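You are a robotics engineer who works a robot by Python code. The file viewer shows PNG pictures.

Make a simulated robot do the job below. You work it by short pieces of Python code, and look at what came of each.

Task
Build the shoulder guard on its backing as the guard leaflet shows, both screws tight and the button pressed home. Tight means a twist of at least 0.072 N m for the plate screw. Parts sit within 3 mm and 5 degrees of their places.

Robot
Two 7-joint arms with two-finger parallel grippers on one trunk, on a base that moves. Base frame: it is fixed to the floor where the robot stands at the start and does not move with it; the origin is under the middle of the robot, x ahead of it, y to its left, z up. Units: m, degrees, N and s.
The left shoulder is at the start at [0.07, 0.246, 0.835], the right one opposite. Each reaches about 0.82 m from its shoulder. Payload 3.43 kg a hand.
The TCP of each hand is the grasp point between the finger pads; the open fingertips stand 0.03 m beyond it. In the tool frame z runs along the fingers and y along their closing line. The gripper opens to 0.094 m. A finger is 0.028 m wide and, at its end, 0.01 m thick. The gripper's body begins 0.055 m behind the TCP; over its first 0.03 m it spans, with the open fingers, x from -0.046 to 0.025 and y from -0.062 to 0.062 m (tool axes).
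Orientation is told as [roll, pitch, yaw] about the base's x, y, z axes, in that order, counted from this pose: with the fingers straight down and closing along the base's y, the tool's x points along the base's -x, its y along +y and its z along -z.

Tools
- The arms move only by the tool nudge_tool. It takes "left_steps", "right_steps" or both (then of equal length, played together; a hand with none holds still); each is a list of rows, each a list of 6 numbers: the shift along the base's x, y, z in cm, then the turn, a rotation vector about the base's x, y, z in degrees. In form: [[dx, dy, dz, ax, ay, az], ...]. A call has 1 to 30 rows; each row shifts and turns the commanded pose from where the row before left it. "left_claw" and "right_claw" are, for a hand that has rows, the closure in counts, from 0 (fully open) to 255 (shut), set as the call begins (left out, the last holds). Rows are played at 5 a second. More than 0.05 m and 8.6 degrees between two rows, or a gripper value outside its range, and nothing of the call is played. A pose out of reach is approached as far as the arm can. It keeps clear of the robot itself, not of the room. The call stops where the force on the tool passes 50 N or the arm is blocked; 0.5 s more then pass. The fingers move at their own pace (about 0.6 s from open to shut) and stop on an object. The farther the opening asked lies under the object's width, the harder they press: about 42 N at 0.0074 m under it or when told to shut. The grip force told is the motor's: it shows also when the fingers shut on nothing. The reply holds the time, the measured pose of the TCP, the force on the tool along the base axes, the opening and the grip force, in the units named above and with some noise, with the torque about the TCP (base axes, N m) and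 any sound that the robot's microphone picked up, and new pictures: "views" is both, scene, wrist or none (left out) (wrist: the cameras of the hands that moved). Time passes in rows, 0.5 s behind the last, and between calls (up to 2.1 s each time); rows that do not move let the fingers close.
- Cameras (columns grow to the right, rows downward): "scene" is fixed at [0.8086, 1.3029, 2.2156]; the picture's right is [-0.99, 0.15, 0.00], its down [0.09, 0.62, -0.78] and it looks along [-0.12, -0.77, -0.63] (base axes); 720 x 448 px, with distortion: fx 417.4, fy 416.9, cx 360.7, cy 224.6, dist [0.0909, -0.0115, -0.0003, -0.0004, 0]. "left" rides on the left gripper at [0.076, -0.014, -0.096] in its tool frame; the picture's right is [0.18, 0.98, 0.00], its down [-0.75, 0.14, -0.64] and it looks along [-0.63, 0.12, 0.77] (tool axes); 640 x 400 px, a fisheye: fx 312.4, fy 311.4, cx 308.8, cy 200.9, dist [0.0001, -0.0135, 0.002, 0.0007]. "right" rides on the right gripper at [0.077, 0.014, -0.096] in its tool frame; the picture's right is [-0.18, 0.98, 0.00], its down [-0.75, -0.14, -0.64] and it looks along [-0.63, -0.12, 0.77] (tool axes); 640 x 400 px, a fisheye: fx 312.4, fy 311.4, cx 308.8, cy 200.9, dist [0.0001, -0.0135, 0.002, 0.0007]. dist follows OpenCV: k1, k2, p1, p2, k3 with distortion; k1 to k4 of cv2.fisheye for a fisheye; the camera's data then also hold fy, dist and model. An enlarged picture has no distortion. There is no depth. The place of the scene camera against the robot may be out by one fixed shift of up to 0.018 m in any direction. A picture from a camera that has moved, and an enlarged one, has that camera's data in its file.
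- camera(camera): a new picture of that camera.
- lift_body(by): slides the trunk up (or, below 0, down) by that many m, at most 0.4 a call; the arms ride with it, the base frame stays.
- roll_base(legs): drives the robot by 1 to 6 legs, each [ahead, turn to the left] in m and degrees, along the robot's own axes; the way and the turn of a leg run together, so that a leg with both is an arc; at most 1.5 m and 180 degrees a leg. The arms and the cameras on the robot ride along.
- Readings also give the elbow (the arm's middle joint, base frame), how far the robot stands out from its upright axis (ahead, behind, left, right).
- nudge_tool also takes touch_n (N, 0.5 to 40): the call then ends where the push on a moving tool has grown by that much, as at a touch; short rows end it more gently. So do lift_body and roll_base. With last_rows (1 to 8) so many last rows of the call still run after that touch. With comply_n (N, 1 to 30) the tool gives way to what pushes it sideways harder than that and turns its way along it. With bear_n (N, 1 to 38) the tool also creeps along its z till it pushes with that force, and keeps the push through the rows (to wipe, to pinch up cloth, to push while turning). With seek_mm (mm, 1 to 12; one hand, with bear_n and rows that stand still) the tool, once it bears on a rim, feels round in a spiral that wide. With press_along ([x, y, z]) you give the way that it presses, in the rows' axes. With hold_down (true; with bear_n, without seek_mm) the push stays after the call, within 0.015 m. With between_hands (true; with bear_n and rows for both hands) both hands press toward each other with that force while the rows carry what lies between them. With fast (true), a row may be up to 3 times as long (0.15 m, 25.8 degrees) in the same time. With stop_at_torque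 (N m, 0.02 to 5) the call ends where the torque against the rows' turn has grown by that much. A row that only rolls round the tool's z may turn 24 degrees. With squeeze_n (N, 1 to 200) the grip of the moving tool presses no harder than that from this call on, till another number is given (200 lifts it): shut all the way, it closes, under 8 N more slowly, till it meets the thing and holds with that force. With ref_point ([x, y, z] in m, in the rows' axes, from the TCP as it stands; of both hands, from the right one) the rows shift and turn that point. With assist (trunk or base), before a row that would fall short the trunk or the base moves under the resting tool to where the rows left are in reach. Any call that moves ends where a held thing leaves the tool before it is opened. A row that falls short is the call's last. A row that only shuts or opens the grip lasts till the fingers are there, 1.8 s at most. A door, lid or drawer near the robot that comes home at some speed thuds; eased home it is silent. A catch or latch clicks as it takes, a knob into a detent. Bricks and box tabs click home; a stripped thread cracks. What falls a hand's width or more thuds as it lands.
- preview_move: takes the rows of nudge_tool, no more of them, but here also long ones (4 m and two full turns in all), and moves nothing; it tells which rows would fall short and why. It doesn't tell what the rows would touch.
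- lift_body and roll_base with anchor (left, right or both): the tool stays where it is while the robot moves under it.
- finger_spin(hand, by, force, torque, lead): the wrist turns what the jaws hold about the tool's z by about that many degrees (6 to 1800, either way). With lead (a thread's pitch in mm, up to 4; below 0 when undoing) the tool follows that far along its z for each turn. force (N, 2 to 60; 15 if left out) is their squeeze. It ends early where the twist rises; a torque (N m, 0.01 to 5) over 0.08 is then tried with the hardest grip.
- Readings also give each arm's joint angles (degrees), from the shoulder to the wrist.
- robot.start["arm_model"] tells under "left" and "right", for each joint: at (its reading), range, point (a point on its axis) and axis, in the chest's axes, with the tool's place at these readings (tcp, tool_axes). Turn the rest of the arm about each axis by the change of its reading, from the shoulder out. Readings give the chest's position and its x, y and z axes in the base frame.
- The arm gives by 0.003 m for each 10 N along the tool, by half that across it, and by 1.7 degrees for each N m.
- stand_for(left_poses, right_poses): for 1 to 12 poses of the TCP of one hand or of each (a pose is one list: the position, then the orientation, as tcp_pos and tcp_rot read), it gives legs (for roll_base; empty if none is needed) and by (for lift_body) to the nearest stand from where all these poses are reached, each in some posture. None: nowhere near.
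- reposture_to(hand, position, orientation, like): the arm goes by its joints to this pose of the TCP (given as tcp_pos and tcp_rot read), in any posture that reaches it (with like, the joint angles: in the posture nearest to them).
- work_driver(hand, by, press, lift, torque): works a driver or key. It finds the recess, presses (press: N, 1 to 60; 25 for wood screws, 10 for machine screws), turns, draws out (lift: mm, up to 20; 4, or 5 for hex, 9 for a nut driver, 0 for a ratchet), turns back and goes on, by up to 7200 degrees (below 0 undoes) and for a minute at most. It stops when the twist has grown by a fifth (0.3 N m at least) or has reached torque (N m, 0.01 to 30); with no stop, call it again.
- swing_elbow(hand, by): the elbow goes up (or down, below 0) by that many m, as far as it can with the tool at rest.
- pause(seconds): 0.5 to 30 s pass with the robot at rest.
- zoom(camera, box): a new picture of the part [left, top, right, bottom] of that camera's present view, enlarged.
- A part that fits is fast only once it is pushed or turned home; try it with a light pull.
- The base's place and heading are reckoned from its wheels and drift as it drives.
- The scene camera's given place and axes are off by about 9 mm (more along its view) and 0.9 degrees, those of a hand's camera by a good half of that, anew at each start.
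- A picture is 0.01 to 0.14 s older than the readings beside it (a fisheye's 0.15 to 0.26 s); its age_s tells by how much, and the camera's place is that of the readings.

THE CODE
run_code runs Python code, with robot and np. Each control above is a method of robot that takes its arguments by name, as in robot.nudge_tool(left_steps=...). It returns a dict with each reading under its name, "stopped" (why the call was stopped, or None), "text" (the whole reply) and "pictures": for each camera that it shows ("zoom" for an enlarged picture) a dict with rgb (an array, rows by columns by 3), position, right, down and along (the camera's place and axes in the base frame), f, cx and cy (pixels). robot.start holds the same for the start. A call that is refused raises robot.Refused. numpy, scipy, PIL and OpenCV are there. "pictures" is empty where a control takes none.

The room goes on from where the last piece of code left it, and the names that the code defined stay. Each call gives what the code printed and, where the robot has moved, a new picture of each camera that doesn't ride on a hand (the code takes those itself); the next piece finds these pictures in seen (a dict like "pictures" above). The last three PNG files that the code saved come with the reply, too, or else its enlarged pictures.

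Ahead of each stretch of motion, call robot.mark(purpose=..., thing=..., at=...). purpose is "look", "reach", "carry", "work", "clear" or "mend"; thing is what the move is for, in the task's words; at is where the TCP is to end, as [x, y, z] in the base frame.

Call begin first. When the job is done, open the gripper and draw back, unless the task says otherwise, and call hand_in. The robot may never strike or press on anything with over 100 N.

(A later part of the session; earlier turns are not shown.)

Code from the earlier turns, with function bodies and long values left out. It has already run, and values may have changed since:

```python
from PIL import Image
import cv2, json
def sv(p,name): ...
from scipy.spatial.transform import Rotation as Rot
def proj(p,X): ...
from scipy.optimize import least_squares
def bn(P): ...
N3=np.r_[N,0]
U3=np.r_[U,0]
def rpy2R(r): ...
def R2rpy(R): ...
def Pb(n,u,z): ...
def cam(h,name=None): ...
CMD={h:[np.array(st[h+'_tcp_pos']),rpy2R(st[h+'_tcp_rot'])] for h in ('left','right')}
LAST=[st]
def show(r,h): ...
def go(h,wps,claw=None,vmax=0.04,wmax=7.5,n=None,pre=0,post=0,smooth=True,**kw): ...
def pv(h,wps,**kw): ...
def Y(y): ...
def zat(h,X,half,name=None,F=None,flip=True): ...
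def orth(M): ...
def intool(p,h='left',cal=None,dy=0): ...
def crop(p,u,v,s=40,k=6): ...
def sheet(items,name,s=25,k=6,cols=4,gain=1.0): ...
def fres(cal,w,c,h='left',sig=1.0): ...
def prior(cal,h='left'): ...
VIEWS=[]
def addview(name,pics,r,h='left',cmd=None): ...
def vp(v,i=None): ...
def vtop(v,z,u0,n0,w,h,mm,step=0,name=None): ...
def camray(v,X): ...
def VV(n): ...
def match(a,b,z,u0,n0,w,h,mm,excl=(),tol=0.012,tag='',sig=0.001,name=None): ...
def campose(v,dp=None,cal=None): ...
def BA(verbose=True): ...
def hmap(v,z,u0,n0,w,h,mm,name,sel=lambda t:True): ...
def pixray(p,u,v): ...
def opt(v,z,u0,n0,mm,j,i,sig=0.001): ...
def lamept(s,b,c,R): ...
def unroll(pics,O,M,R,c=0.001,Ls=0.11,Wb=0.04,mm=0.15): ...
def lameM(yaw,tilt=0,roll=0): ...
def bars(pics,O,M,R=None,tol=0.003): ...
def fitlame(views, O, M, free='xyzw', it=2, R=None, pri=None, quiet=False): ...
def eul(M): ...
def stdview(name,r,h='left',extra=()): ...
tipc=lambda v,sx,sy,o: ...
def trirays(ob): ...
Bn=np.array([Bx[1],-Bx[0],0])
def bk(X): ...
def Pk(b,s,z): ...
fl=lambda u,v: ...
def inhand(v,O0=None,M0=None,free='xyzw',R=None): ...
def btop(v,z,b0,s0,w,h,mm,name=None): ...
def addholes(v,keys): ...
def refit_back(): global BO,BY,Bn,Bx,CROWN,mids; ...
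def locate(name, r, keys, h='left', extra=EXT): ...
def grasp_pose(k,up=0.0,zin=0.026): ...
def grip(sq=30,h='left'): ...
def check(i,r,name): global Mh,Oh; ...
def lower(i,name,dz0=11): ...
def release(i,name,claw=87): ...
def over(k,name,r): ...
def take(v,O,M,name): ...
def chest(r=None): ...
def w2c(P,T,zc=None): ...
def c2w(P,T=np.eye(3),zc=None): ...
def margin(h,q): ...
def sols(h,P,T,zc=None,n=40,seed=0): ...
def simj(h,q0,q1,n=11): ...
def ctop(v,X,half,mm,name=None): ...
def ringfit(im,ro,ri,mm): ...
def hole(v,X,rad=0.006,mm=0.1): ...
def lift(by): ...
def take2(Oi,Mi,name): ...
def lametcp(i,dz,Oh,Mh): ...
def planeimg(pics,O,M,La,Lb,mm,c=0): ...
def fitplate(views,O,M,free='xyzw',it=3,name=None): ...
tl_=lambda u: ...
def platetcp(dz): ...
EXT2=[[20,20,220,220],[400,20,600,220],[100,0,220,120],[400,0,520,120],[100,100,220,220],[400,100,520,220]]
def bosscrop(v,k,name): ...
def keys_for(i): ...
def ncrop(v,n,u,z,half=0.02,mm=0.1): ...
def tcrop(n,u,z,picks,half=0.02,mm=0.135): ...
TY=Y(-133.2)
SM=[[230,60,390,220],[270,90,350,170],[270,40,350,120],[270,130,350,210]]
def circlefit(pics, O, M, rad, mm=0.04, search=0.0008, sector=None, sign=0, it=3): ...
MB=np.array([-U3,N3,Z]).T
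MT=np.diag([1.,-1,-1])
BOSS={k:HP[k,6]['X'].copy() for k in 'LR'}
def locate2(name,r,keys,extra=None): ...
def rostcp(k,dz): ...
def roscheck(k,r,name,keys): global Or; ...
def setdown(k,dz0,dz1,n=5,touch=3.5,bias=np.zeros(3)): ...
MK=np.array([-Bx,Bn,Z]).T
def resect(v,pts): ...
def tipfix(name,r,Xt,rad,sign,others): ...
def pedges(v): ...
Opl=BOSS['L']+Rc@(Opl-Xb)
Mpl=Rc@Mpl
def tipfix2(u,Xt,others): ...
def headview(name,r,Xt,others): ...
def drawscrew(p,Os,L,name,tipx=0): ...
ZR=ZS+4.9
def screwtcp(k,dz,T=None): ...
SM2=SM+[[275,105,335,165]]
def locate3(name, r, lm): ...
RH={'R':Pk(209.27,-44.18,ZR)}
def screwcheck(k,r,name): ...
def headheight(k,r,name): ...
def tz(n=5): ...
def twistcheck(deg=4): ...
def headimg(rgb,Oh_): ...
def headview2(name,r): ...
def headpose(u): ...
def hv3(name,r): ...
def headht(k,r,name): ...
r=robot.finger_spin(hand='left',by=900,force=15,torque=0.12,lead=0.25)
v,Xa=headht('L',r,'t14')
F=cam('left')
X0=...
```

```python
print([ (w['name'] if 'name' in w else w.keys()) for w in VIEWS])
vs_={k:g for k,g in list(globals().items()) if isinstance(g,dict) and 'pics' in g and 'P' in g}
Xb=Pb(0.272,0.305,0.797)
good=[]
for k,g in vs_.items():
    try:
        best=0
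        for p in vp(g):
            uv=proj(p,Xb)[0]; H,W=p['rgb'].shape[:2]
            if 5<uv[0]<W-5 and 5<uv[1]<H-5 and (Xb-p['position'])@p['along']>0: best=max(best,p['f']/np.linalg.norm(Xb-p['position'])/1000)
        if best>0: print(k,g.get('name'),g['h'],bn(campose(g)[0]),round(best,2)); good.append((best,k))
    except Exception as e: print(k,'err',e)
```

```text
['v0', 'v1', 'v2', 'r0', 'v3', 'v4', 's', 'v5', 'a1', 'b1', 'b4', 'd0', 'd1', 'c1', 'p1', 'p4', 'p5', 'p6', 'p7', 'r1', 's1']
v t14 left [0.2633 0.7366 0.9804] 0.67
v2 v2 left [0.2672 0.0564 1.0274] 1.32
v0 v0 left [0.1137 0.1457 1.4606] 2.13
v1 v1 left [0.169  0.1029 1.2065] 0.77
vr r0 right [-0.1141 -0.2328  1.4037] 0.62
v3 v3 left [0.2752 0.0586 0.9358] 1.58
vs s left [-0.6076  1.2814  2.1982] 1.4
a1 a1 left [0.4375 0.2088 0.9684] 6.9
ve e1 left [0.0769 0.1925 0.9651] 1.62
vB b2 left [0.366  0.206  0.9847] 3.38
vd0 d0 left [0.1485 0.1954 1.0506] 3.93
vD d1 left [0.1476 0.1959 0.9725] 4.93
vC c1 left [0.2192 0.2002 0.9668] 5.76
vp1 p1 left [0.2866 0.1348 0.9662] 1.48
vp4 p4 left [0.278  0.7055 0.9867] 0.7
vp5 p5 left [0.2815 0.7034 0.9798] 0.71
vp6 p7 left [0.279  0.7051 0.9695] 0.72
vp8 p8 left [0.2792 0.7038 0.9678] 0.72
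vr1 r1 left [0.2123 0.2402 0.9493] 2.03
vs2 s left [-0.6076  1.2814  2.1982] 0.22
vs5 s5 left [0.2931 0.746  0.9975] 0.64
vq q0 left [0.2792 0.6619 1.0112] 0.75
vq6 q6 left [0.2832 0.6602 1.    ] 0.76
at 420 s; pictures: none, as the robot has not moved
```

```python
names=['a1','vB','vC','vD','vd0','vp1','v2','v3']
ims=[]
for k in names:
    im=ncrop(globals()[k],0.272,0.305,0.797,half=0.025,mm=0.125).copy(); cv2.putText(im,k,(5,20),0,0.7,(0,255,0),2); cv2.drawMarker(im,(200,200),(0,255,0),0,8,1); ims.append(im)
Image.fromarray(np.vstack([np.hstack(ims[:4]),np.hstack(ims[4:])])).save('z0.png')
Xs=Pk(196.2,0,840)
ims=[]
for k in ['v','vq','vq6','vs5','vp8']:
    im=np.clip(ctop(globals()[k],Pk(196.2,0,837.2),12,0.075)*1.5,0,255).astype(np.uint8).copy(); cv2.putText(im,k,(5,20),0,0.7,(0,255,0),2); cv2.drawMarker(im,(160,160),(0,255,0),0,8,1); ims.append(im)
Image.fromarray(np.hstack(ims)).save('z1.png')
```

```text
at 420 s; pictures: z0.png, z1.png
```

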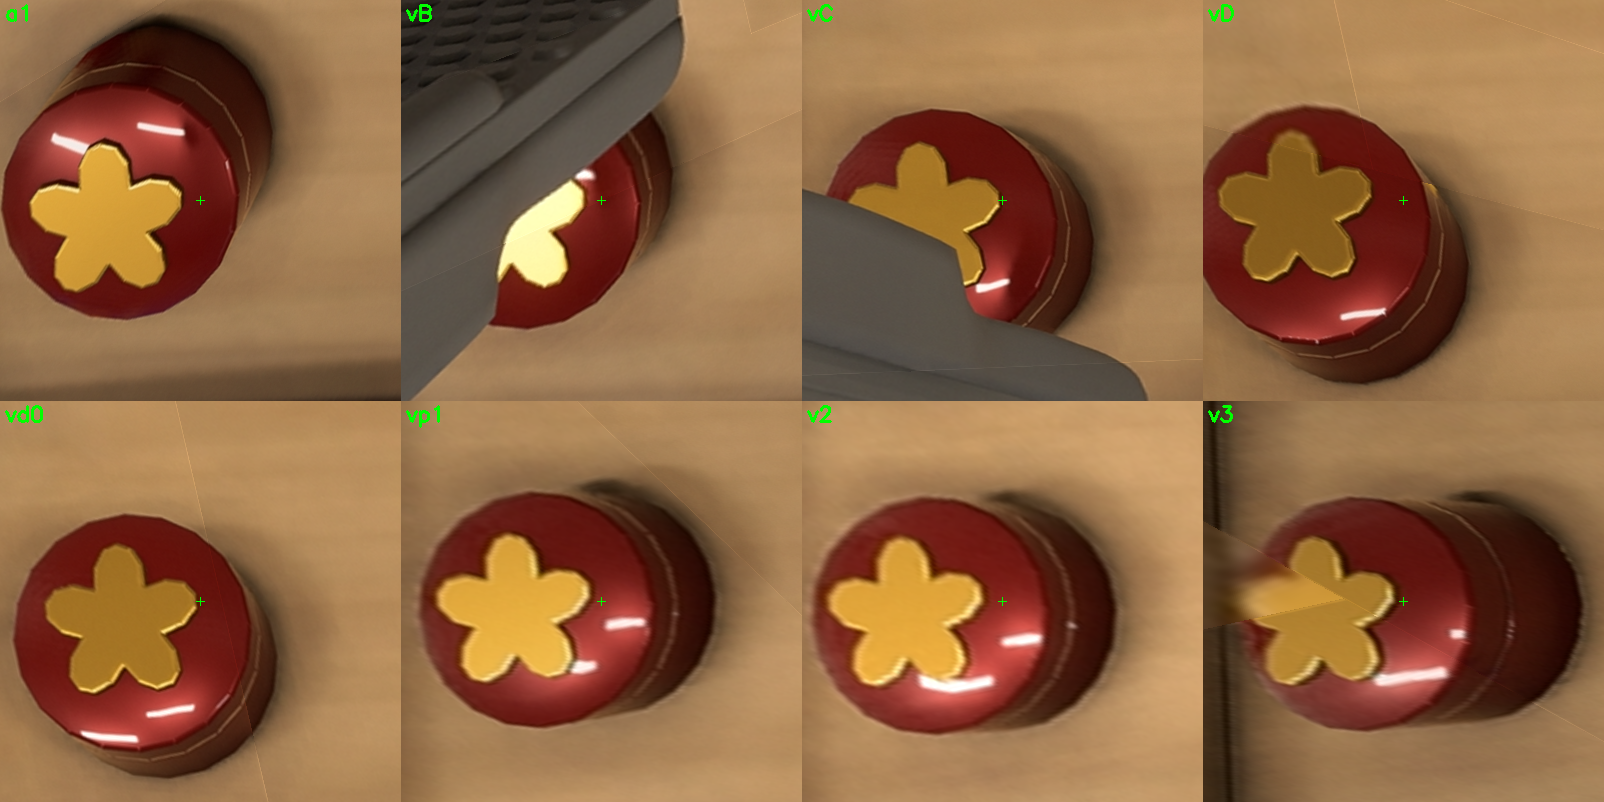

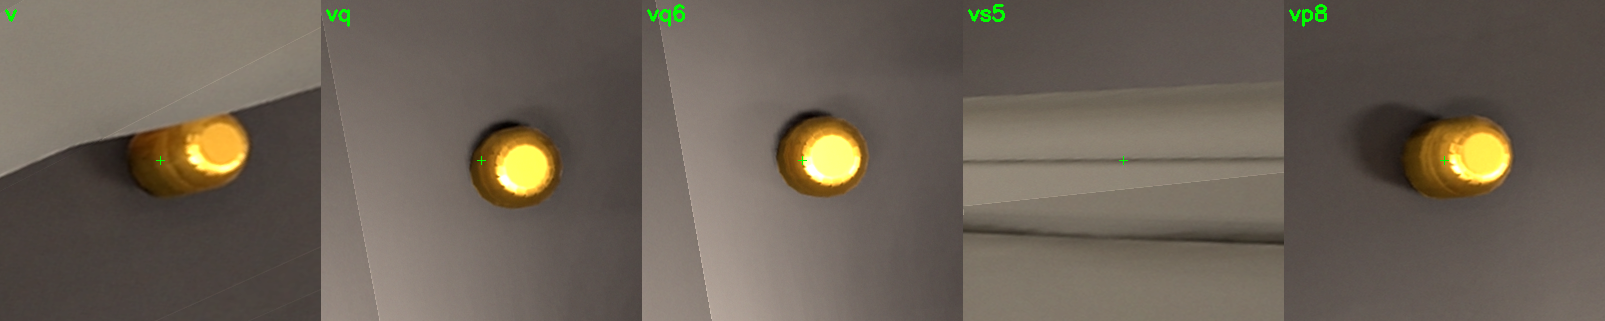

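```python
def rays(X0,z,picks,k,mm):
    n,u_,_=bn(X0); o=[];d=[]
    for nm,(j,i) in picks:
        g=globals()[nm]; X=Pb(n+(k-i)*mm/1000,u_+(k-j)*mm/1000,z); c=campose(g)[0]; o.append(c); d.append((X-c)/np.linalg.norm(X-c))
    A=sum(np.eye(3)-np.outer(x,x) for x in d); b=sum((np.eye(3)-np.outer(x,x))@c for x,c in zip(d,o)); X=np.linalg.solve(A,b)
    return X,[round(np.linalg.norm(np.cross(X-c,x))*1000,2) for x,c in zip(d,o)]
Xf,e=rays(Xb,0.797,[('a1',(107,219)),('vD',(90,207)),('vd0',(121,219)),('vp1',(112,209)),('v2',(103,212)),('v3',(116,211))],200,0.125); print('flower',bn(Xf),e)
Xrim,e=rays(Xb,0.797,[('a1',(120,201)),('vD',(109,223)),('vd0',(132,231)),('vp1',(136,209)),('v2',(129,213)),('v3',(152,212))],200,0.125); print('rim',bn(Xrim),e)
Xft,e=rays(Xb,0.797,[('a1',(163,135)),('vD',(155,271)),('vd0',(165,265)),('vp1',(203,205)),('v2',(202,212)),('v3',(270,207))],200,0.125); print('foot',bn(Xft),e)
# side profile of the button from a1 and v3
for nm in ['a1','v3','vD']:
    g=globals()[nm]; c=campose(g)[0]; d=Xf-c; d[2]=0; d/=np.linalg.norm(d); sx=np.cross(d,[0,0,1.]); 
    print(nm,'elev',np.degrees(np.arctan2((c-Xf)[2],np.linalg.norm((c-Xf)[:2]))))
ims=[]
for nm in ['a1','vD','v3']:
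    g=globals()[nm]; row=[]
    for z in (bn(Xrim)[2],bn(Xrim)[2]-0.005,0.7862):
        im=ncrop(g,*bn(Xf)[:2],z,half=0.02,mm=0.1).copy(); cv2.circle(im,(200,200),144,(0,255,0),1); row.append(im)
    ims.append(np.hstack(row))
Image.fromarray(np.vstack(ims)).save('z0.png')
```

```text
flower [0.2704 0.3164 0.7971] [np.float64(0.43), np.float64(1.84), np.float64(1.52), np.float64(0.62), np.float64(0.39), np.float64(0.61)]
rim [0.2702 0.3161 0.7946] [np.float64(0.48), np.float64(1.55), np.float64(1.51), np.float64(0.6), np.float64(0.35), np.float64(0.43)]
foot [0.2702 0.3162 0.7857] [np.float64(0.34), np.float64(1.52), np.float64(1.8), np.float64(0.22), np.float64(0.67), np.float64(0.66)]
a1 elev 40.7494491007841
v3 elev 28.27072472939743
vD elev 45.5447415537449
at 420 s; pictures: z0.png
```

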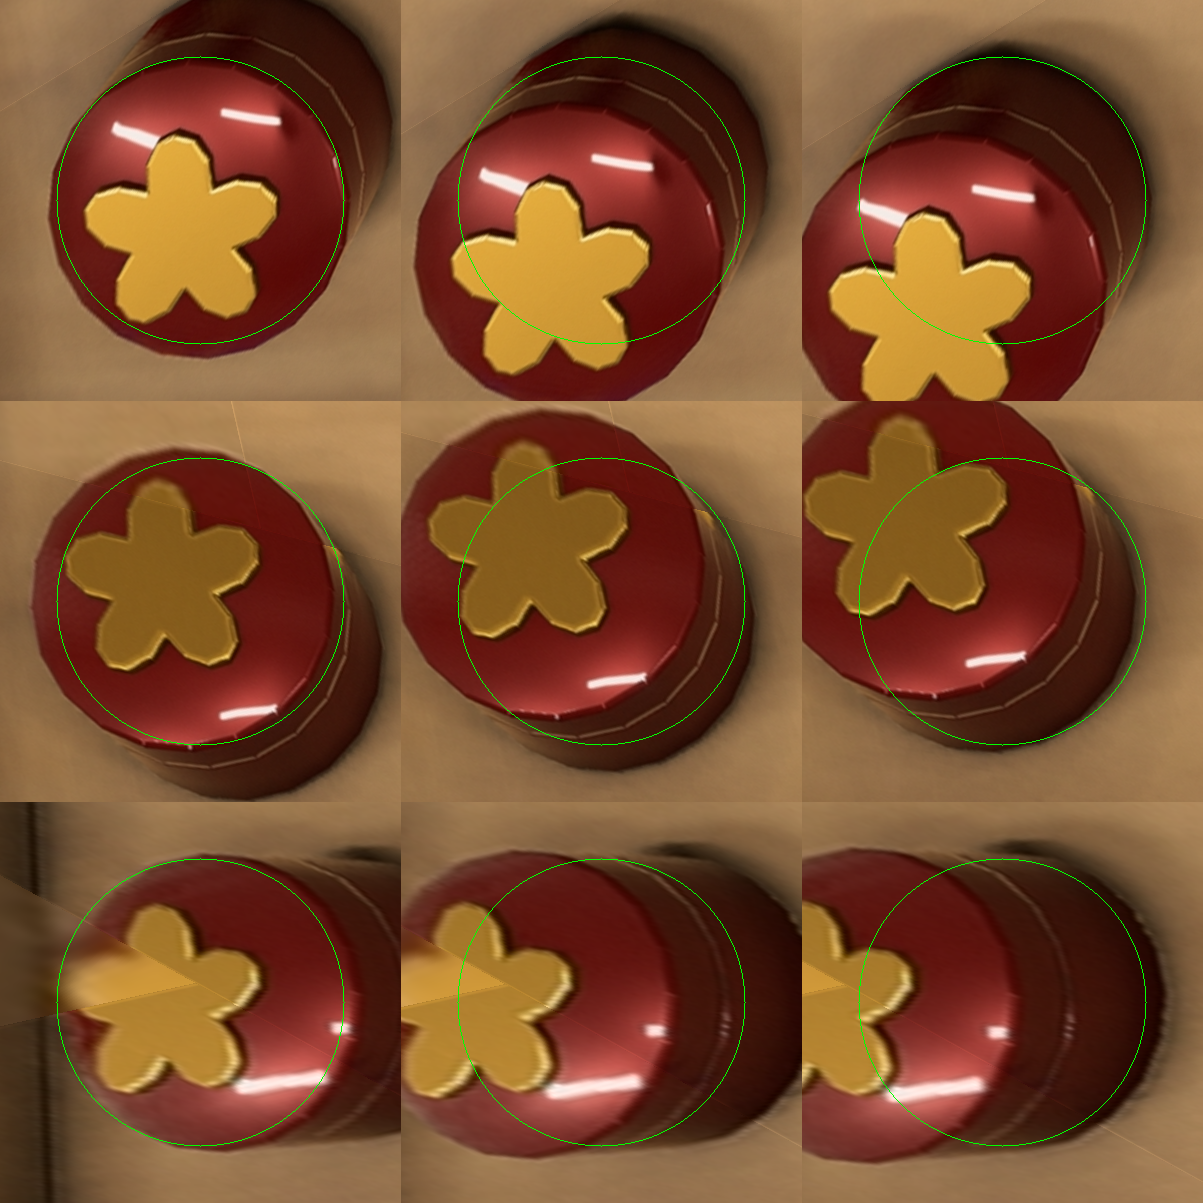

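```python
def raysk(X0,picks,k,mm):
    b,s,z=bk(X0); o=[];d=[]
    for nm,(j,i) in picks:
        g=globals()[nm]; X=Pk(b+(k-i)*mm,s+(k-j)*mm,z); c=campose(g)[0]; o.append(c); d.append((X-c)/np.linalg.norm(X-c))
    return o,d
o,d=raysk(Pk(196.2,0,837.2),[('v',(222,147)),('vp8',(201,155))],160,0.075)
for c,x in zip(o,d):
    S=Pk(196.2,0,837.2); t=((S-c)[:2]@x[:2])/(x[:2]@x[:2]); print(bk(c+x*t))
ang=lambda a:np.degrees(np.arctan2(a[1],a[0]))
print('N3',ang(N3),'U3',ang(U3),'Bn',ang(Bn),'plate axes',[ang(Mpl[:,i]) for i in range(2)],'tool y',ang(TY[:,1]),'tool x',ang(TY[:,0]),'plate centre',bk(Opl))
vL=v
```

```text
[195.9831  -0.0563 842.8343]
[196.1977  -0.0003 841.9595]
N3 -37.0 U3 53.00000000000001 Bn -43.2233602472092 plate axes [np.float64(-133.47817843500658), np.float64(-43.4781784350066)] tool y -43.19999999999998 tool x 46.800000000000026 plate centre [200.3809  -0.6584 837.7493]
at 420 s; pictures: none, as the robot has not moved
```

```python
TB=Y(-123.8); XB=Pb(0.2703,0.3162,0.7946)
P0=np.array(LAST[-1]['left_tcp_pos']); T0=rpy2R(LAST[-1]['left_tcp_rot']); CMD['left']=[P0,T0]
Ph=Pb(0.2703,0.3162,0.838)
wps=[(P0+[0,0,0.018],T0),(Pb(0.292,0.63,0.908),Y(-112)),(Pb(0.275,0.40,0.895),TB),(Pb(0.2703,0.325,0.858),TB),(Ph,TB)]
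print(pv('left',wps))
robot.mark(purpose='reach',thing='button',at=[float(x) for x in Pb(0.2703,0.3162,0.820)])
r=go('left',wps,claw=141,vmax=0.03,post=4)
def btnview(name,r):
    w=stdview(name,r,extra=SM); VIEWS.pop(); w['pics']+=[zat('left',XB,0.025)]
    sv(w['pics'][-1],'z0.png')
    X,rad,e=circlefit(vp(w),XB,MB,0.0148,search=0.002,it=3); print('rim off',((bn(X)-bn(XB))*1000).round(2),round(rad*1000,2),round(e,3),'in tool',(w['T'].T@(X-w['P'])*1000).round(2))
    im=ctop(w,X,20,0.06); c=im.shape[0]//2; cv2.circle(im,(c,c),int(rad*1000/0.06),(0,255,0),1); Image.fromarray(im).save('z1.png'); return w,X
wb,Xq=btnview('u1',r)
```

```text
every row is in reach
left stop: None | nuz [0.2707 0.3159 0.8369] rot [0.2, 0.1, -123.8] | meas-cmd mm [ 0.4 -0.3 -1.1] | F [0.6, -0.1, 0.5] M [0.0, 0.01, -0.01] | open 0.0422 0.1 | q [134.6, 15.3, -20.8, 105.1, 17.7, -32.4, -75.1] chest z 1.1338
  >> ["left joints allow a turn about the tool's z of: [160.0, -280.0]", 'stops so far: 1, the hardest at 68 N']
u1 cam-cmd [ 1.4  0.  -2.6] tcp-cmd [ 0.4 -0.3 -1.1] rot-cmd [-0.02 -0.15 -0.02]
rim off [ 0.3  -0.51  0.  ] 14.98 0.046 in tool [-0.39 -0.69 41.54]
at 424 s; pictures: scene, z0.png, z1.png
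```

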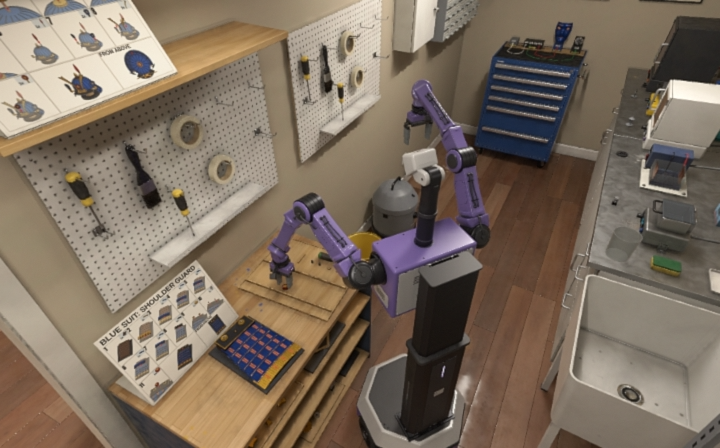

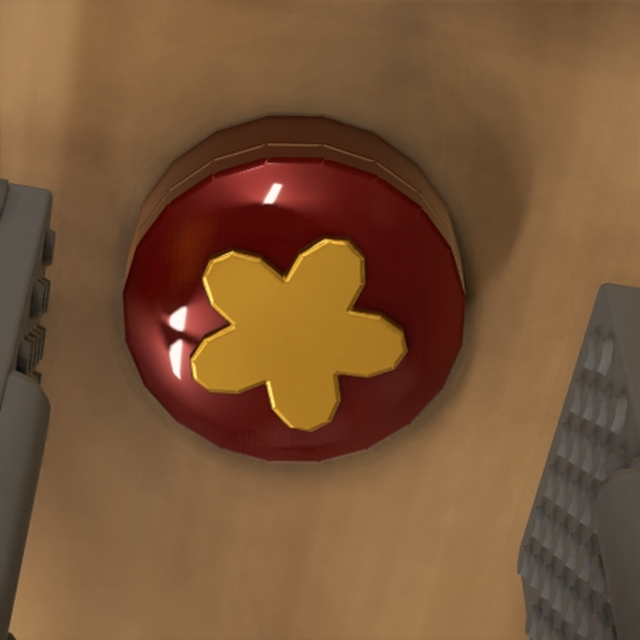

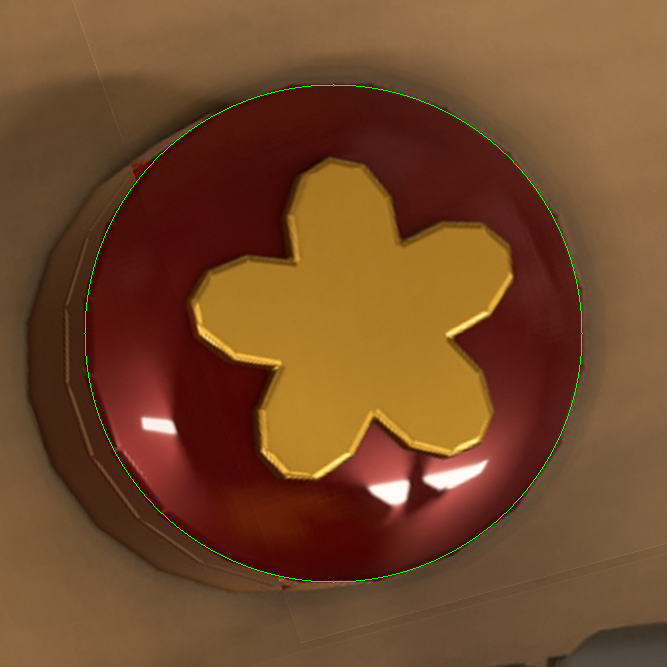

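```python
CMD['left']=[wb['P'].copy(),TB]
Pt=Xq-TB@np.array([0,0,0.0255])
r=go('left',[(Pt,TB)],vmax=0.004,post=3,touch_n=5)
wb,Xq=btnview('u2',r)
```

```text
left stop: None | nuz [0.2713 0.3143 0.8216] rot [0.2, 0.1, -123.8] | meas-cmd mm [ 0.7 -1.4  1.5] | F [0.0, -0.2, 0.1] M [0.03, 0.01, 0.01] | open 0.0422 0.1 | q [132.0, 16.2, -19.8, 104.0, 17.3, -30.5, -75.6] chest z 1.1338
  >> ["left joints allow a turn about the tool's z of: [160.0, -280.0]", 'stops so far: 1, the hardest at 68 N']
u2 cam-cmd [-0.5 -0.9 -0.5] tcp-cmd [ 0.7 -1.4  1.5] rot-cmd [ 0.01 -0.19 -0.03]
rim off [ 0.32 -1.62  0.  ] 15.08 0.039 in tool [ 0.   -0.16 26.02]
at 426 s; pictures: scene, z0.png, z1.png
```

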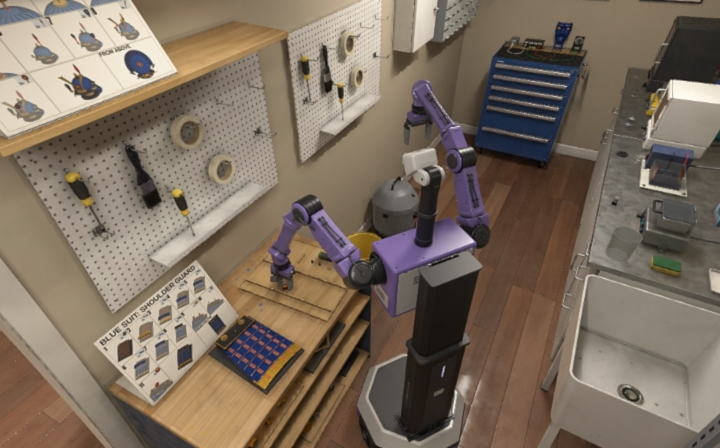

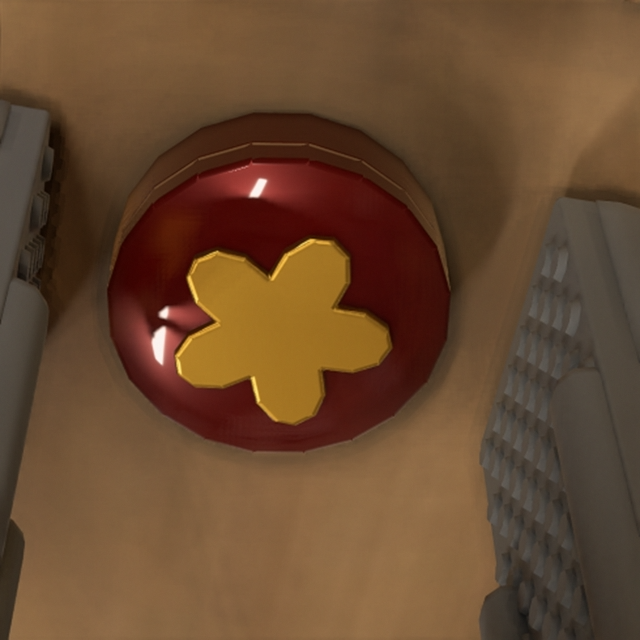

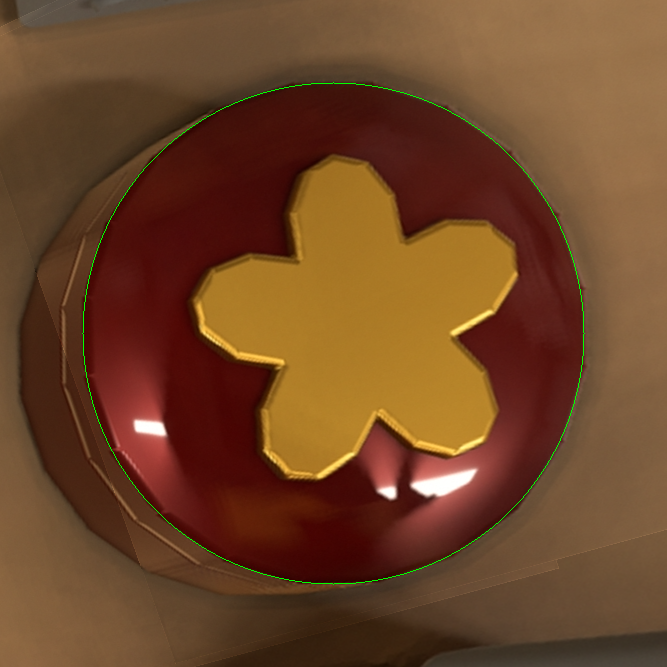

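```python
r=grip(35)
w=stdview('u3',r,extra=SM+[[250,85,360,195]]); VIEWS.pop(); sv(w['pics'][-1],'z0.png')
pics=tl_(w)
for z in (0.025,0.026):
    O,rad,e=circlefit(pics,np.array([0.0003,0,z]),MT,0.015,search=0.001,sector=lambda t:(t<50 or t>125)); print(O*1000,rad*1000,e)
im,a,b=planeimg(pics,O,MT,0.022,0.022,0.06); c=im.shape[0]//2; cv2.circle(im,(c,c),int(rad*1000/0.06),(0,255,0),1); Image.fromarray(im).save('z1.png')
```

```text
left stop: None | nuz [0.2715 0.3142 0.8214] rot [0.2, 0.1, -123.8] | meas-cmd mm [ 0.9 -1.5  1.3] | F [-0.3, -0.6, 0.3] M [0.04, 0.03, 0.0] | open 0.0286 33.5 | q [131.9, 16.2, -19.7, 103.9, 17.3, -30.6, -75.6] chest z 1.1338
  >> ["left joints allow a turn about the tool's z of: [160.0, -280.0]", 'stops so far: 1, the hardest at 68 N']
u3 cam-cmd [-0.3 -1.  -0.7] tcp-cmd [ 0.9 -1.5  1.3] rot-cmd [ 0.02 -0.19 -0.03]
[ 0.5732  0.1354 25.    ] 14.995498646249622 0.027235881176667677
[-0.0365  0.233  26.    ] 15.111016094946805 0.03136675871596908
at 427 s; pictures: scene, z0.png, z1.png
```

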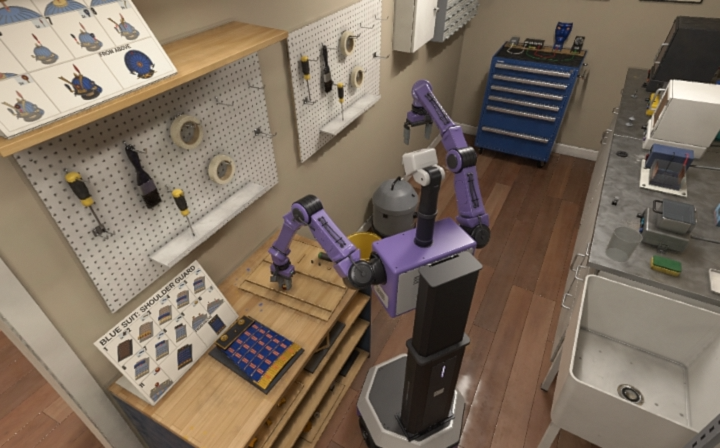

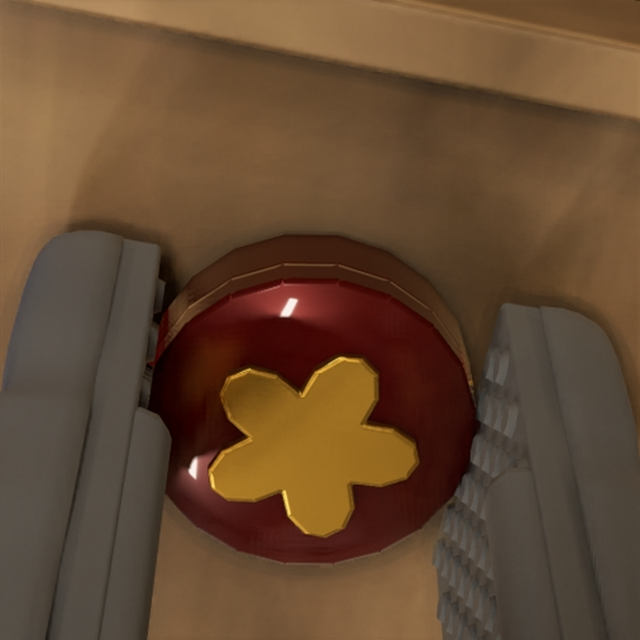

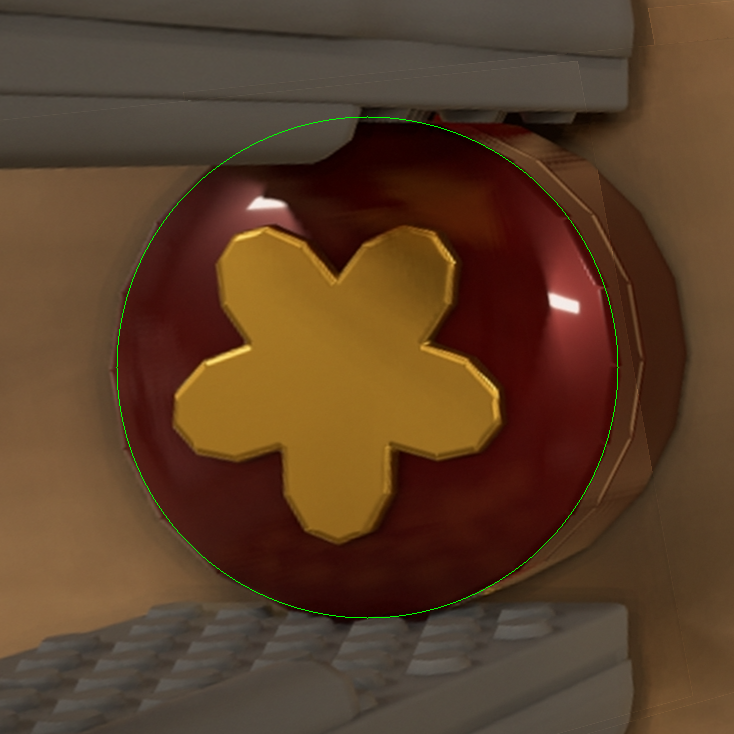

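```python
def reloc(g):
    v=dict(g); v['P']=g['Pm'].copy(); v['T']=g['Tm'].copy()
    for it in range(3):
        ed=pedges(v)
        def f(x):
            o,R=campose(v,x); rr=[]; cl=Mpl.T@(o-Opl)
            for d,k,val in ed: dl=Mpl.T@R@d; X=cl-dl*(cl[2]+0.00055)/dl[2]; rr.append((X[k]-val)/0.00015)
            return np.r_[rr,x[:3]/0.001,x[3:]/0.002]
        s=least_squares(f,np.zeros(6),x_scale=0.001,loss='soft_l1'); v['P']=v['Pm']+s.x[:3]; v['T']=Rot.from_rotvec(s.x[3:]).as_matrix()@v['Tm']
    print(g['name'],len(ed),sum(e[1]==0 for e in ed),(s.x*1000).round(2),np.sqrt(np.mean(s.fun[:-6]**2)).round(2),bk(campose(v)[0]).round(1)); return v
RL={k:reloc(globals()[k]) for k in ['vq','vq6','vp8','vL','vp6']}
rows=[]
for z in (837.2,842.5):
    ims=[]
    for k,g in RL.items():
        im=np.clip(ctop(g,Pk(196.1,-0.3,z),6,0.04)*1.3,0,255).astype(np.uint8).copy(); cv2.putText(im,k,(5,20),0,0.7,(0,255,0),1); cv2.drawMarker(im,(150,150),(0,255,0),0,8,1); cv2.circle(im,(150,150),int((3 if z<840 else 1.7)/0.04),(0,255,0),1); ims.append(im)
    rows.append(np.hstack(ims))
Image.fromarray(np.vstack(rows)).save('z0.png')
```

```text
q0 90 18 [ 1.21  0.22 -1.88  0.53 -0.8  -4.06] 1.33 [ 191.8   40.5 1009.4]
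q6 68 4 [-0.56 -0.04 -1.68  0.81 -0.1  -4.59] 0.76 [ 194.9   38.6 1000.2]
p8 106 18 [-0.19 -1.89 -1.46 -0.79  0.89 -3.71] 0.31 [186.7  80.8 968. ]
t14 72 18 [-0.24 -0.4  -1.84  0.32  0.12 -4.39] 0.6 [166.9 112.1 980.4]
p7 103 18 [-0.48 -1.6  -2.28 -3.27  3.86 -3.71] 0.33 [187.   81.6 966.8]
at 427 s; pictures: z0.png
```

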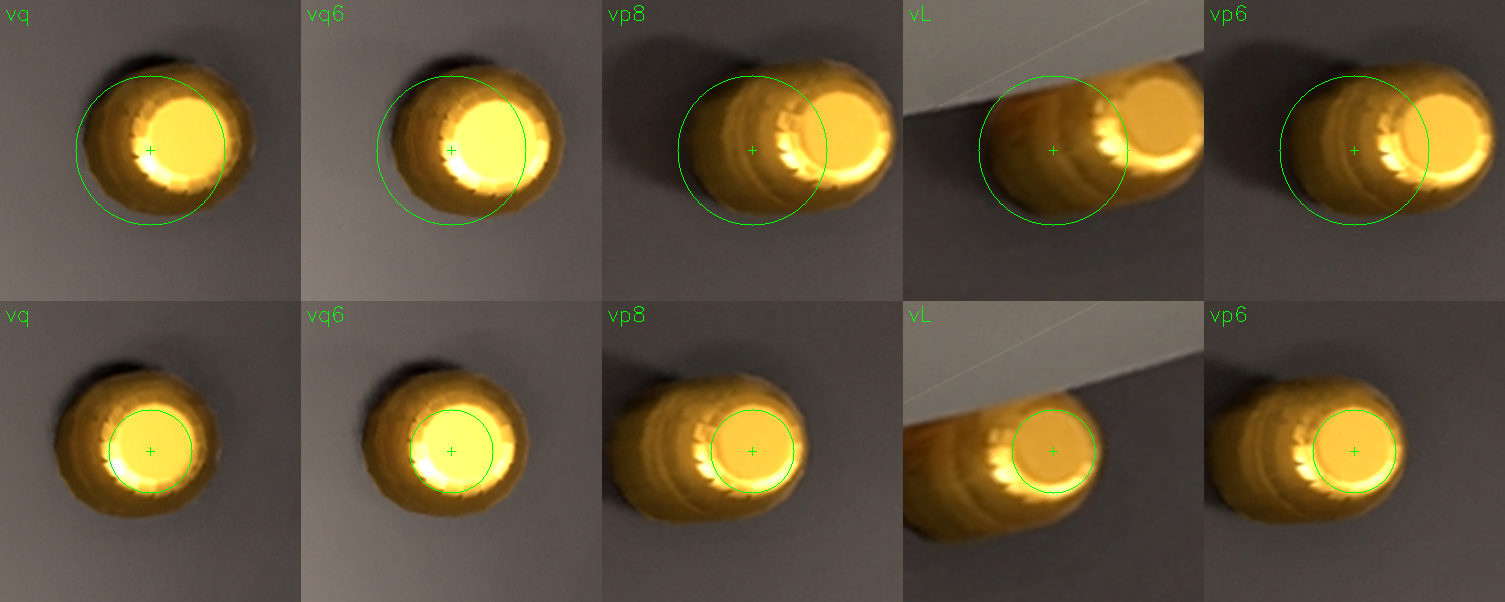

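```python
STUD=Pk(196.4,-0.5,837.2); Ob=np.array([0.00045,0.0001,0.0252]); BF=0.0085
def btntcp(dz,T=None):
    T=TY if T is None else T; return STUD+[0,0,dz/1000]-T@(Ob+[0,0,BF])
P0=CMD['left'][0].copy(); Pt=btntcp(11.5)
wps=[(P0+[0,0,0.022],TB),(Pb(0.272,0.38,0.885),Y(-126)),(Pb(0.279,0.56,0.905),TY),(Pt+[0,0,0.012]-0.012*U3,TY),(Pt,TY)]
print(pv('left',wps))
robot.mark(purpose='carry',thing='button',at=[float(x) for x in btntcp(3)])
r=go('left',wps,vmax=0.028,post=4)
def btncheck(name,r):
    global Ob
    v=locate2(name,r,[],extra=EXT2+SM2+[[250,85,360,195]]); sv(v['pics'][-1],'z0.png'); CMD['left'][1]=TY
    pics=tl_(v); O,rad,e=circlefit(pics,Ob,MT,0.015,search=0.001,sector=lambda t:(t<50 or t>125)); print('rim in tool',(O*1000).round(2),round(rad*1000,2),round(e,3))
    X=v['P']+v['T']@(O+[0,0,BF]); print('foot off stud',(bk(X)-bk(STUD)).round(2))
    im=np.clip(ctop(v,STUD,60,0.15)*1.3,0,255).astype(np.uint8); Image.fromarray(im).save('z1.png'); return v,X
v,X=btncheck('u4',r)
```

```text
every row is in reach
left stop: None | nuz [0.2815 0.6202 0.8823] rot [0.0, -0.3, -133.1] | meas-cmd mm [ 1.2 -0.8 -0.1] | F [0.3, 0.3, 0.0] M [0.0, -0.01, 0.02] | open 0.0286 33.0 | q [155.1, 42.4, -56.3, 91.1, 13.9, -47.9, -113.5] chest z 1.1338
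  >> ["left joints allow a turn about the tool's z of: [70.0, -310.0]", 'stops so far: 1, the hardest at 68 N']
u4 cam-cmd [-0.4  0.6 -1.5] tcp-cmd [ 1.2 -0.8 -0.1] rot-cmd [-0.25  0.28  0.06]
0 bosses 75 edges 33 ends; corr [-0.31  0.14 -0.73 -1.47  1.73 -4.31] sd [0.09 0.09 0.1 ] rms 0.83 actual-cmd (bk) [ 0.04 -0.2  -1.54]
rim in tool [ 0.07  0.37 25.2 ] 14.91 0.099
foot off stud [ 0.29 -0.87  9.96]
at 431 s; pictures: scene, z0.png, z1.png
```

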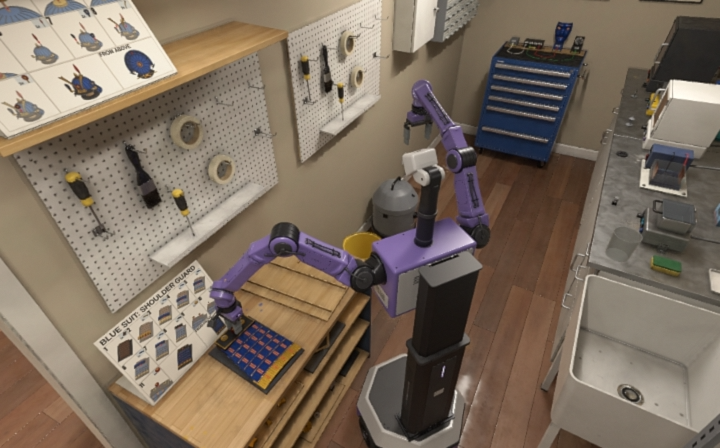

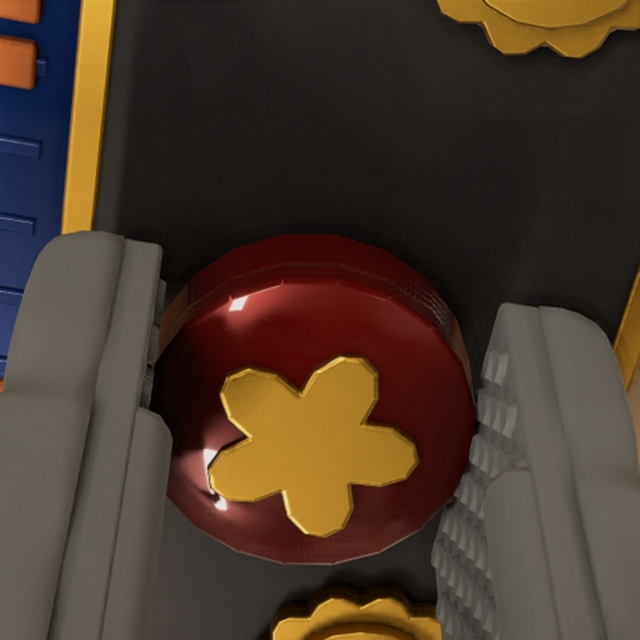

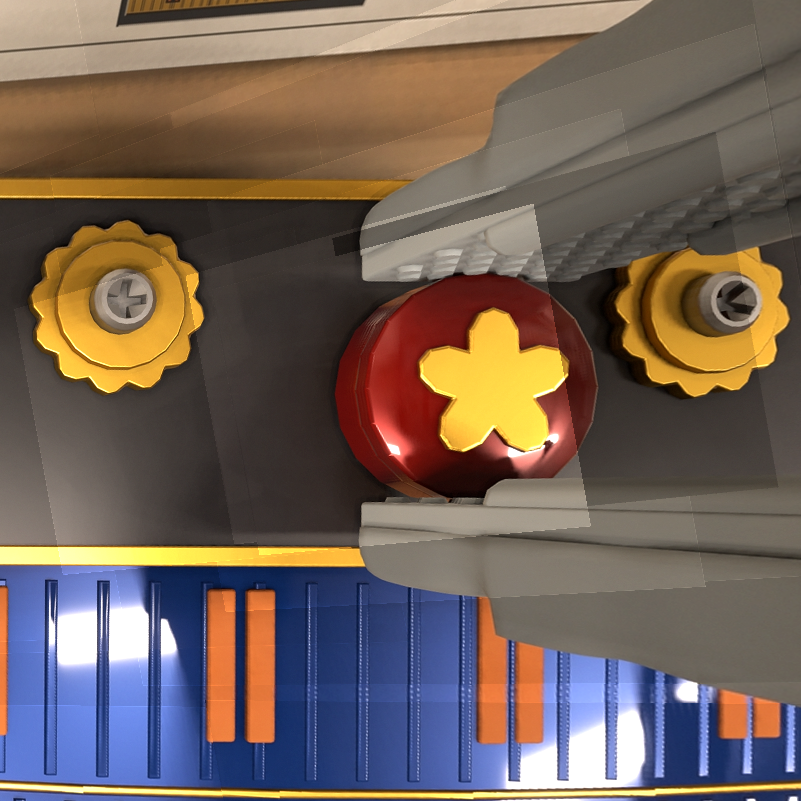

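```python
def headsoff(v):
    ims=[]
    for k in 'LR':
        X0=BOSS[k].copy(); X0[2]=(ZR+3.76)/1000
        v['pics']+=[zat('left',X0,0.016)]
        Xh,rad,e=circlefit(vp(v),X0,MK,0.0036,search=0.0006,sign=-1); print(k,(bk(Xh)-bk(X0)).round(2),round(rad*1000,2),round(e,3))
        im=ctop(v,X0,8,0.04).copy(); c=im.shape[0]//2; cv2.circle(im,(c,c),int(3.62/0.04),(0,255,0),1); ims.append(im)
    Image.fromarray(np.hstack(ims)).save('z0.png')
headsoff(v)
print('foot off stud',(bk(v['P']+v['T']@(Ob+[0,0,BF]))-bk(STUD)).round(2))
```

```text
L [ 0.1 -0.   0. ] 3.61 0.014
R [0.53 0.73 0.  ] 3.61 0.012
foot off stud [ 0.02 -0.5   9.96]
at 431 s; pictures: z0.png
```

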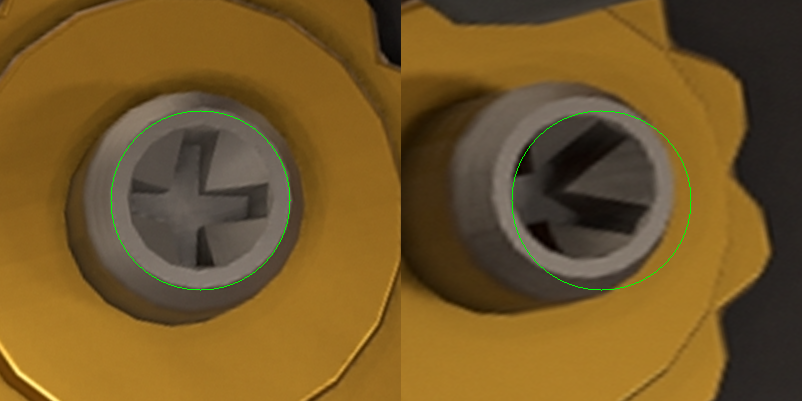

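```python
STUD=Pk(196.45,-0.4,837.2)
r=go('left',[(btntcp(7),TY),(btntcp(-0.5),TY)],vmax=0.001,smooth=False,touch_n=3)
def btncheck(name,r):
    v=locate2(name,r,[],extra=EXT2+SM2+[[250,85,360,195]]); sv(v['pics'][-1],'z1.png'); CMD['left'][1]=TY
    headsoff(v)
    X=v['P']+v['T']@(Ob+[0,0,BF]); print('foot off stud',(bk(X)-bk(STUD)).round(2)); return v,X
v,X=btncheck('u5',r)
```

```text
left stop: stopped in row 10 (left hand): the force on the tool changed by as much as was asked; the commanded pose now lies on the row's line, as far along as the tool got | nuz [0.281  0.6224 0.8764] rot [0.0, -0.4, -133.2] | meas-cmd mm [0.6 1.4 6. ] | F [-0.4, -0.3, 1.1] M [-0.01, 0.0, -0.01] | open 0.0286 33.3 | q [154.5, 43.4, -55.8, 90.4, 13.6, -47.5, -113.5] chest z 1.1338
  >> ["left joints allow a turn about the tool's z of: [70.0, -310.0]", 'stops so far: 1, the hardest at 68 N', "stopped in row 10 (left hand): the force on the tool changed by as much as was asked; the commanded pose now lies on the row's line, as far along as the tool got"]
u5 cam-cmd [-0.7 -0.5 -1.8] tcp-cmd [0. 0. 0.] rot-cmd [-0.29  0.34  0.02]
0 bosses 73 edges 33 ends; corr [ 0.31 -0.56 -0.89 -1.    1.36 -3.37] sd [0.08 0.07 0.09] rms 0.7 actual-cmd (bk) [ 0.27 -0.5  -1.77]
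L [ 0.1 -0.   0. ] 3.61 0.015
R [0.55 0.73 0.  ] 3.61 0.019
foot off stud [0.72 0.6  3.73]
at 433 s; pictures: scene, z1.png, z0.png
```

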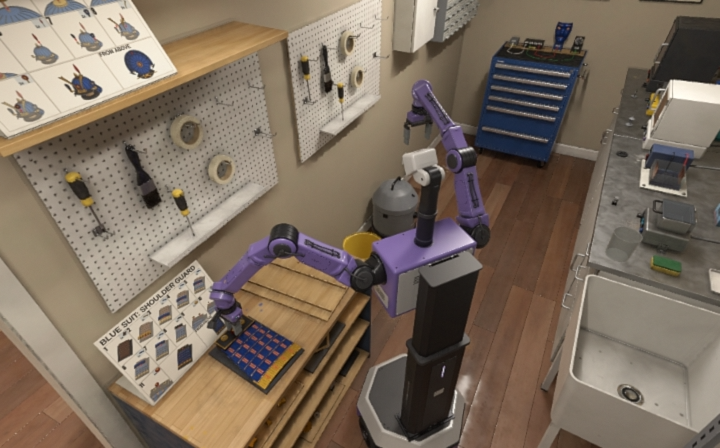

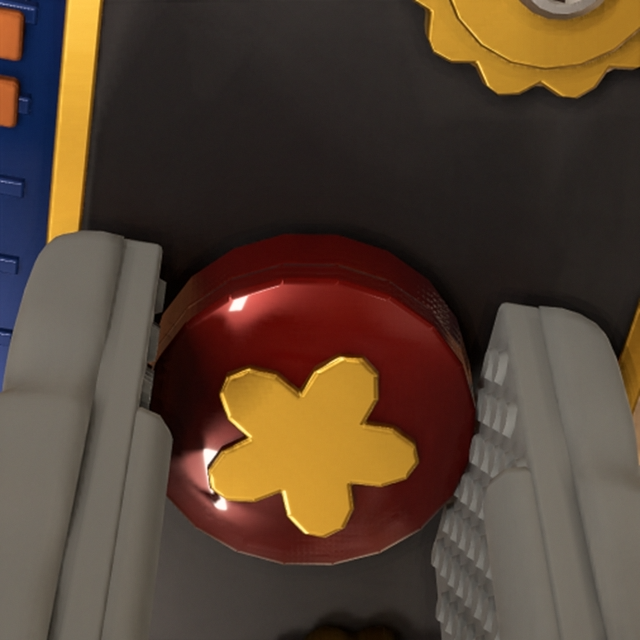

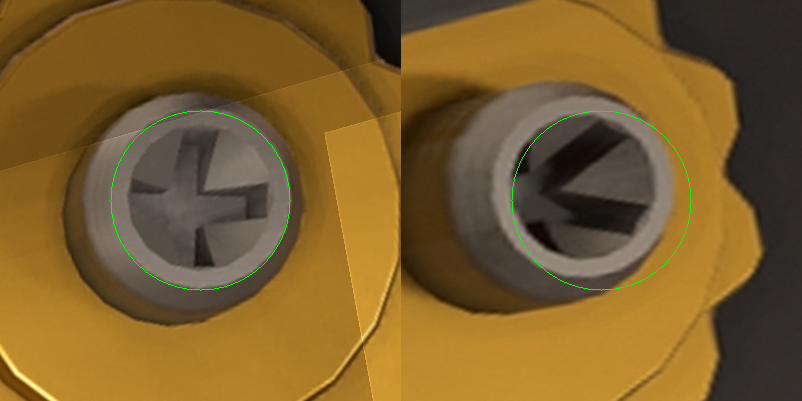

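```python
robot.mark(purpose='work',thing='button',at=[float(x) for x in btntcp(0)])
r=go('left',[(btntcp(3.7),TY),(btntcp(-0.8),TY)],vmax=0.0006,smooth=False,touch_n=5)
v,X=btncheck('u6',r); print(r['left_mean force'] if 'left_mean force' in r else '')
```

```text
left stop: None | nuz [0.2789 0.62   0.8714] rot [0.0, -0.4, -133.2] | meas-cmd mm [-1.5 -1.1  1.3] | F [-0.8, -0.2, 0.1] M [-0.02, 0.01, -0.01] | open 0.0286 33.2 | q [154.2, 43.6, -55.6, 90.7, 13.3, -46.7, -113.7] chest z 1.1338
  >> ["left joints allow a turn about the tool's z of: [70.0, -310.0]", 'stops so far: 1, the hardest at 68 N']
u6 cam-cmd [ 0.  -1.1  1. ] tcp-cmd [-1.5 -1.1  1.3] rot-cmd [-0.27  0.26  0.03]
0 bosses 73 edges 33 ends; corr [ 0.74  0.31  0.21 -1.63  2.29 -3.63] sd [0.08 0.07 0.1 ] rms 0.63 actual-cmd (bk) [-0.3  -0.47  1.34]
L [ 0.1 -0.   0. ] 3.61 0.017
R [0.54 0.72 0.  ] 3.62 0.019
foot off stud [-0.32 -0.78  0.54]
at 435 s; pictures: scene, z1.png, z0.png
```

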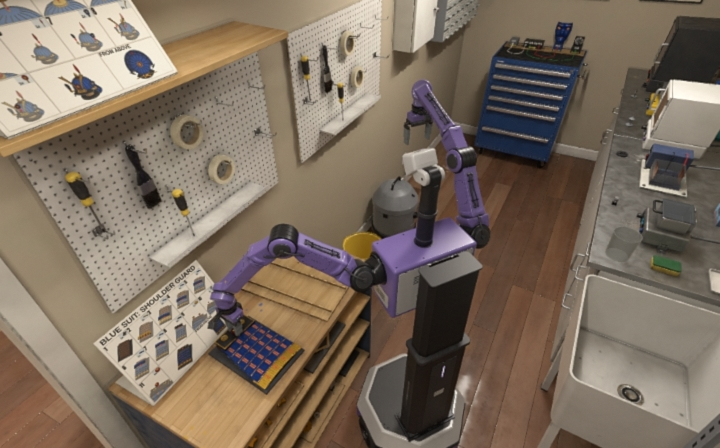

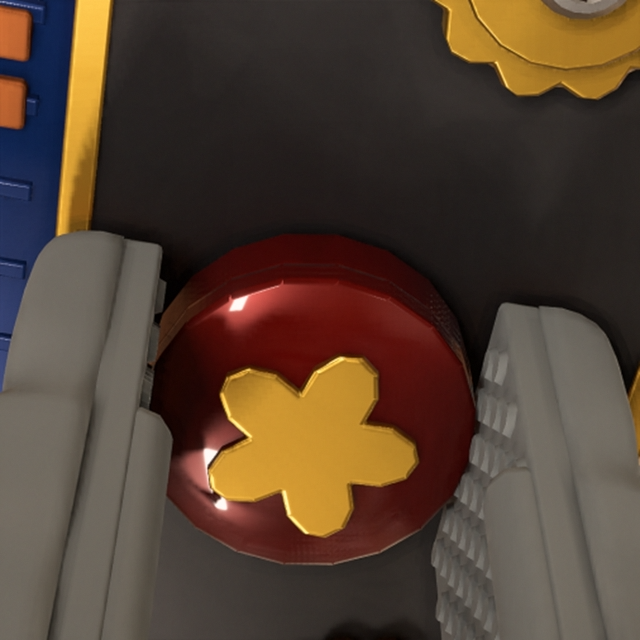

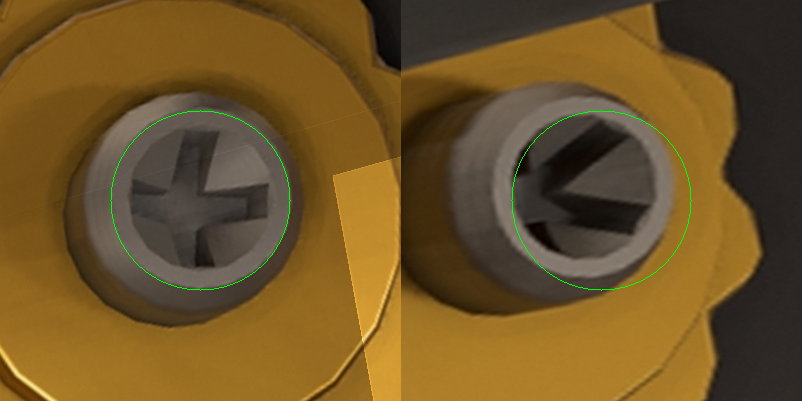

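```python
r=robot.nudge_tool(left_steps=[[0.]*6]*7,bear_n=18); LAST.append(r); show(r,'left'); print(r.get('left_mean force'))
CMD['left'][0]=np.array(r['left_tcp_pos'])
v,X=btncheck('u7',r)
```

```text
left stop: None | nuz [0.2801 0.6194 0.8714] rot [0.3, 0.2, -133.2] | meas-cmd mm [ 0.  -1.3 -0. ] | F [0.5, 0.7, 18.1] M [0.07, 0.09, 0.0] | open 0.0286 32.9 | q [153.5, 44.0, -55.0, 90.4, 12.9, -46.0, -113.5] chest z 1.1343
  >> ["left joints allow a turn about the tool's z of: [70.0, -310.0]", 'heard: snap', 'stops so far: 1, the hardest at 68 N']
[-0.15, 0.41, 12.19]
u7 cam-cmd [-1.5  0.1 -2. ] tcp-cmd [0. 0. 0.] rot-cmd [-0.06 -0.33  0.  ]
0 bosses 74 edges 33 ends; corr [ 1.13  0.02 -0.61 -1.98  3.26 -3.71] sd [0.08 0.08 0.1 ] rms 1.03 actual-cmd (bk) [ 0.07  0.74 -1.59]
L [ 0.08 -0.02  0.  ] 3.59 0.026
R [0.55 0.72 0.  ] 3.61 0.012
foot off stud [ 0.09 -1.02 -1.09]
at 437 s; pictures: scene, z1.png, z0.png
```

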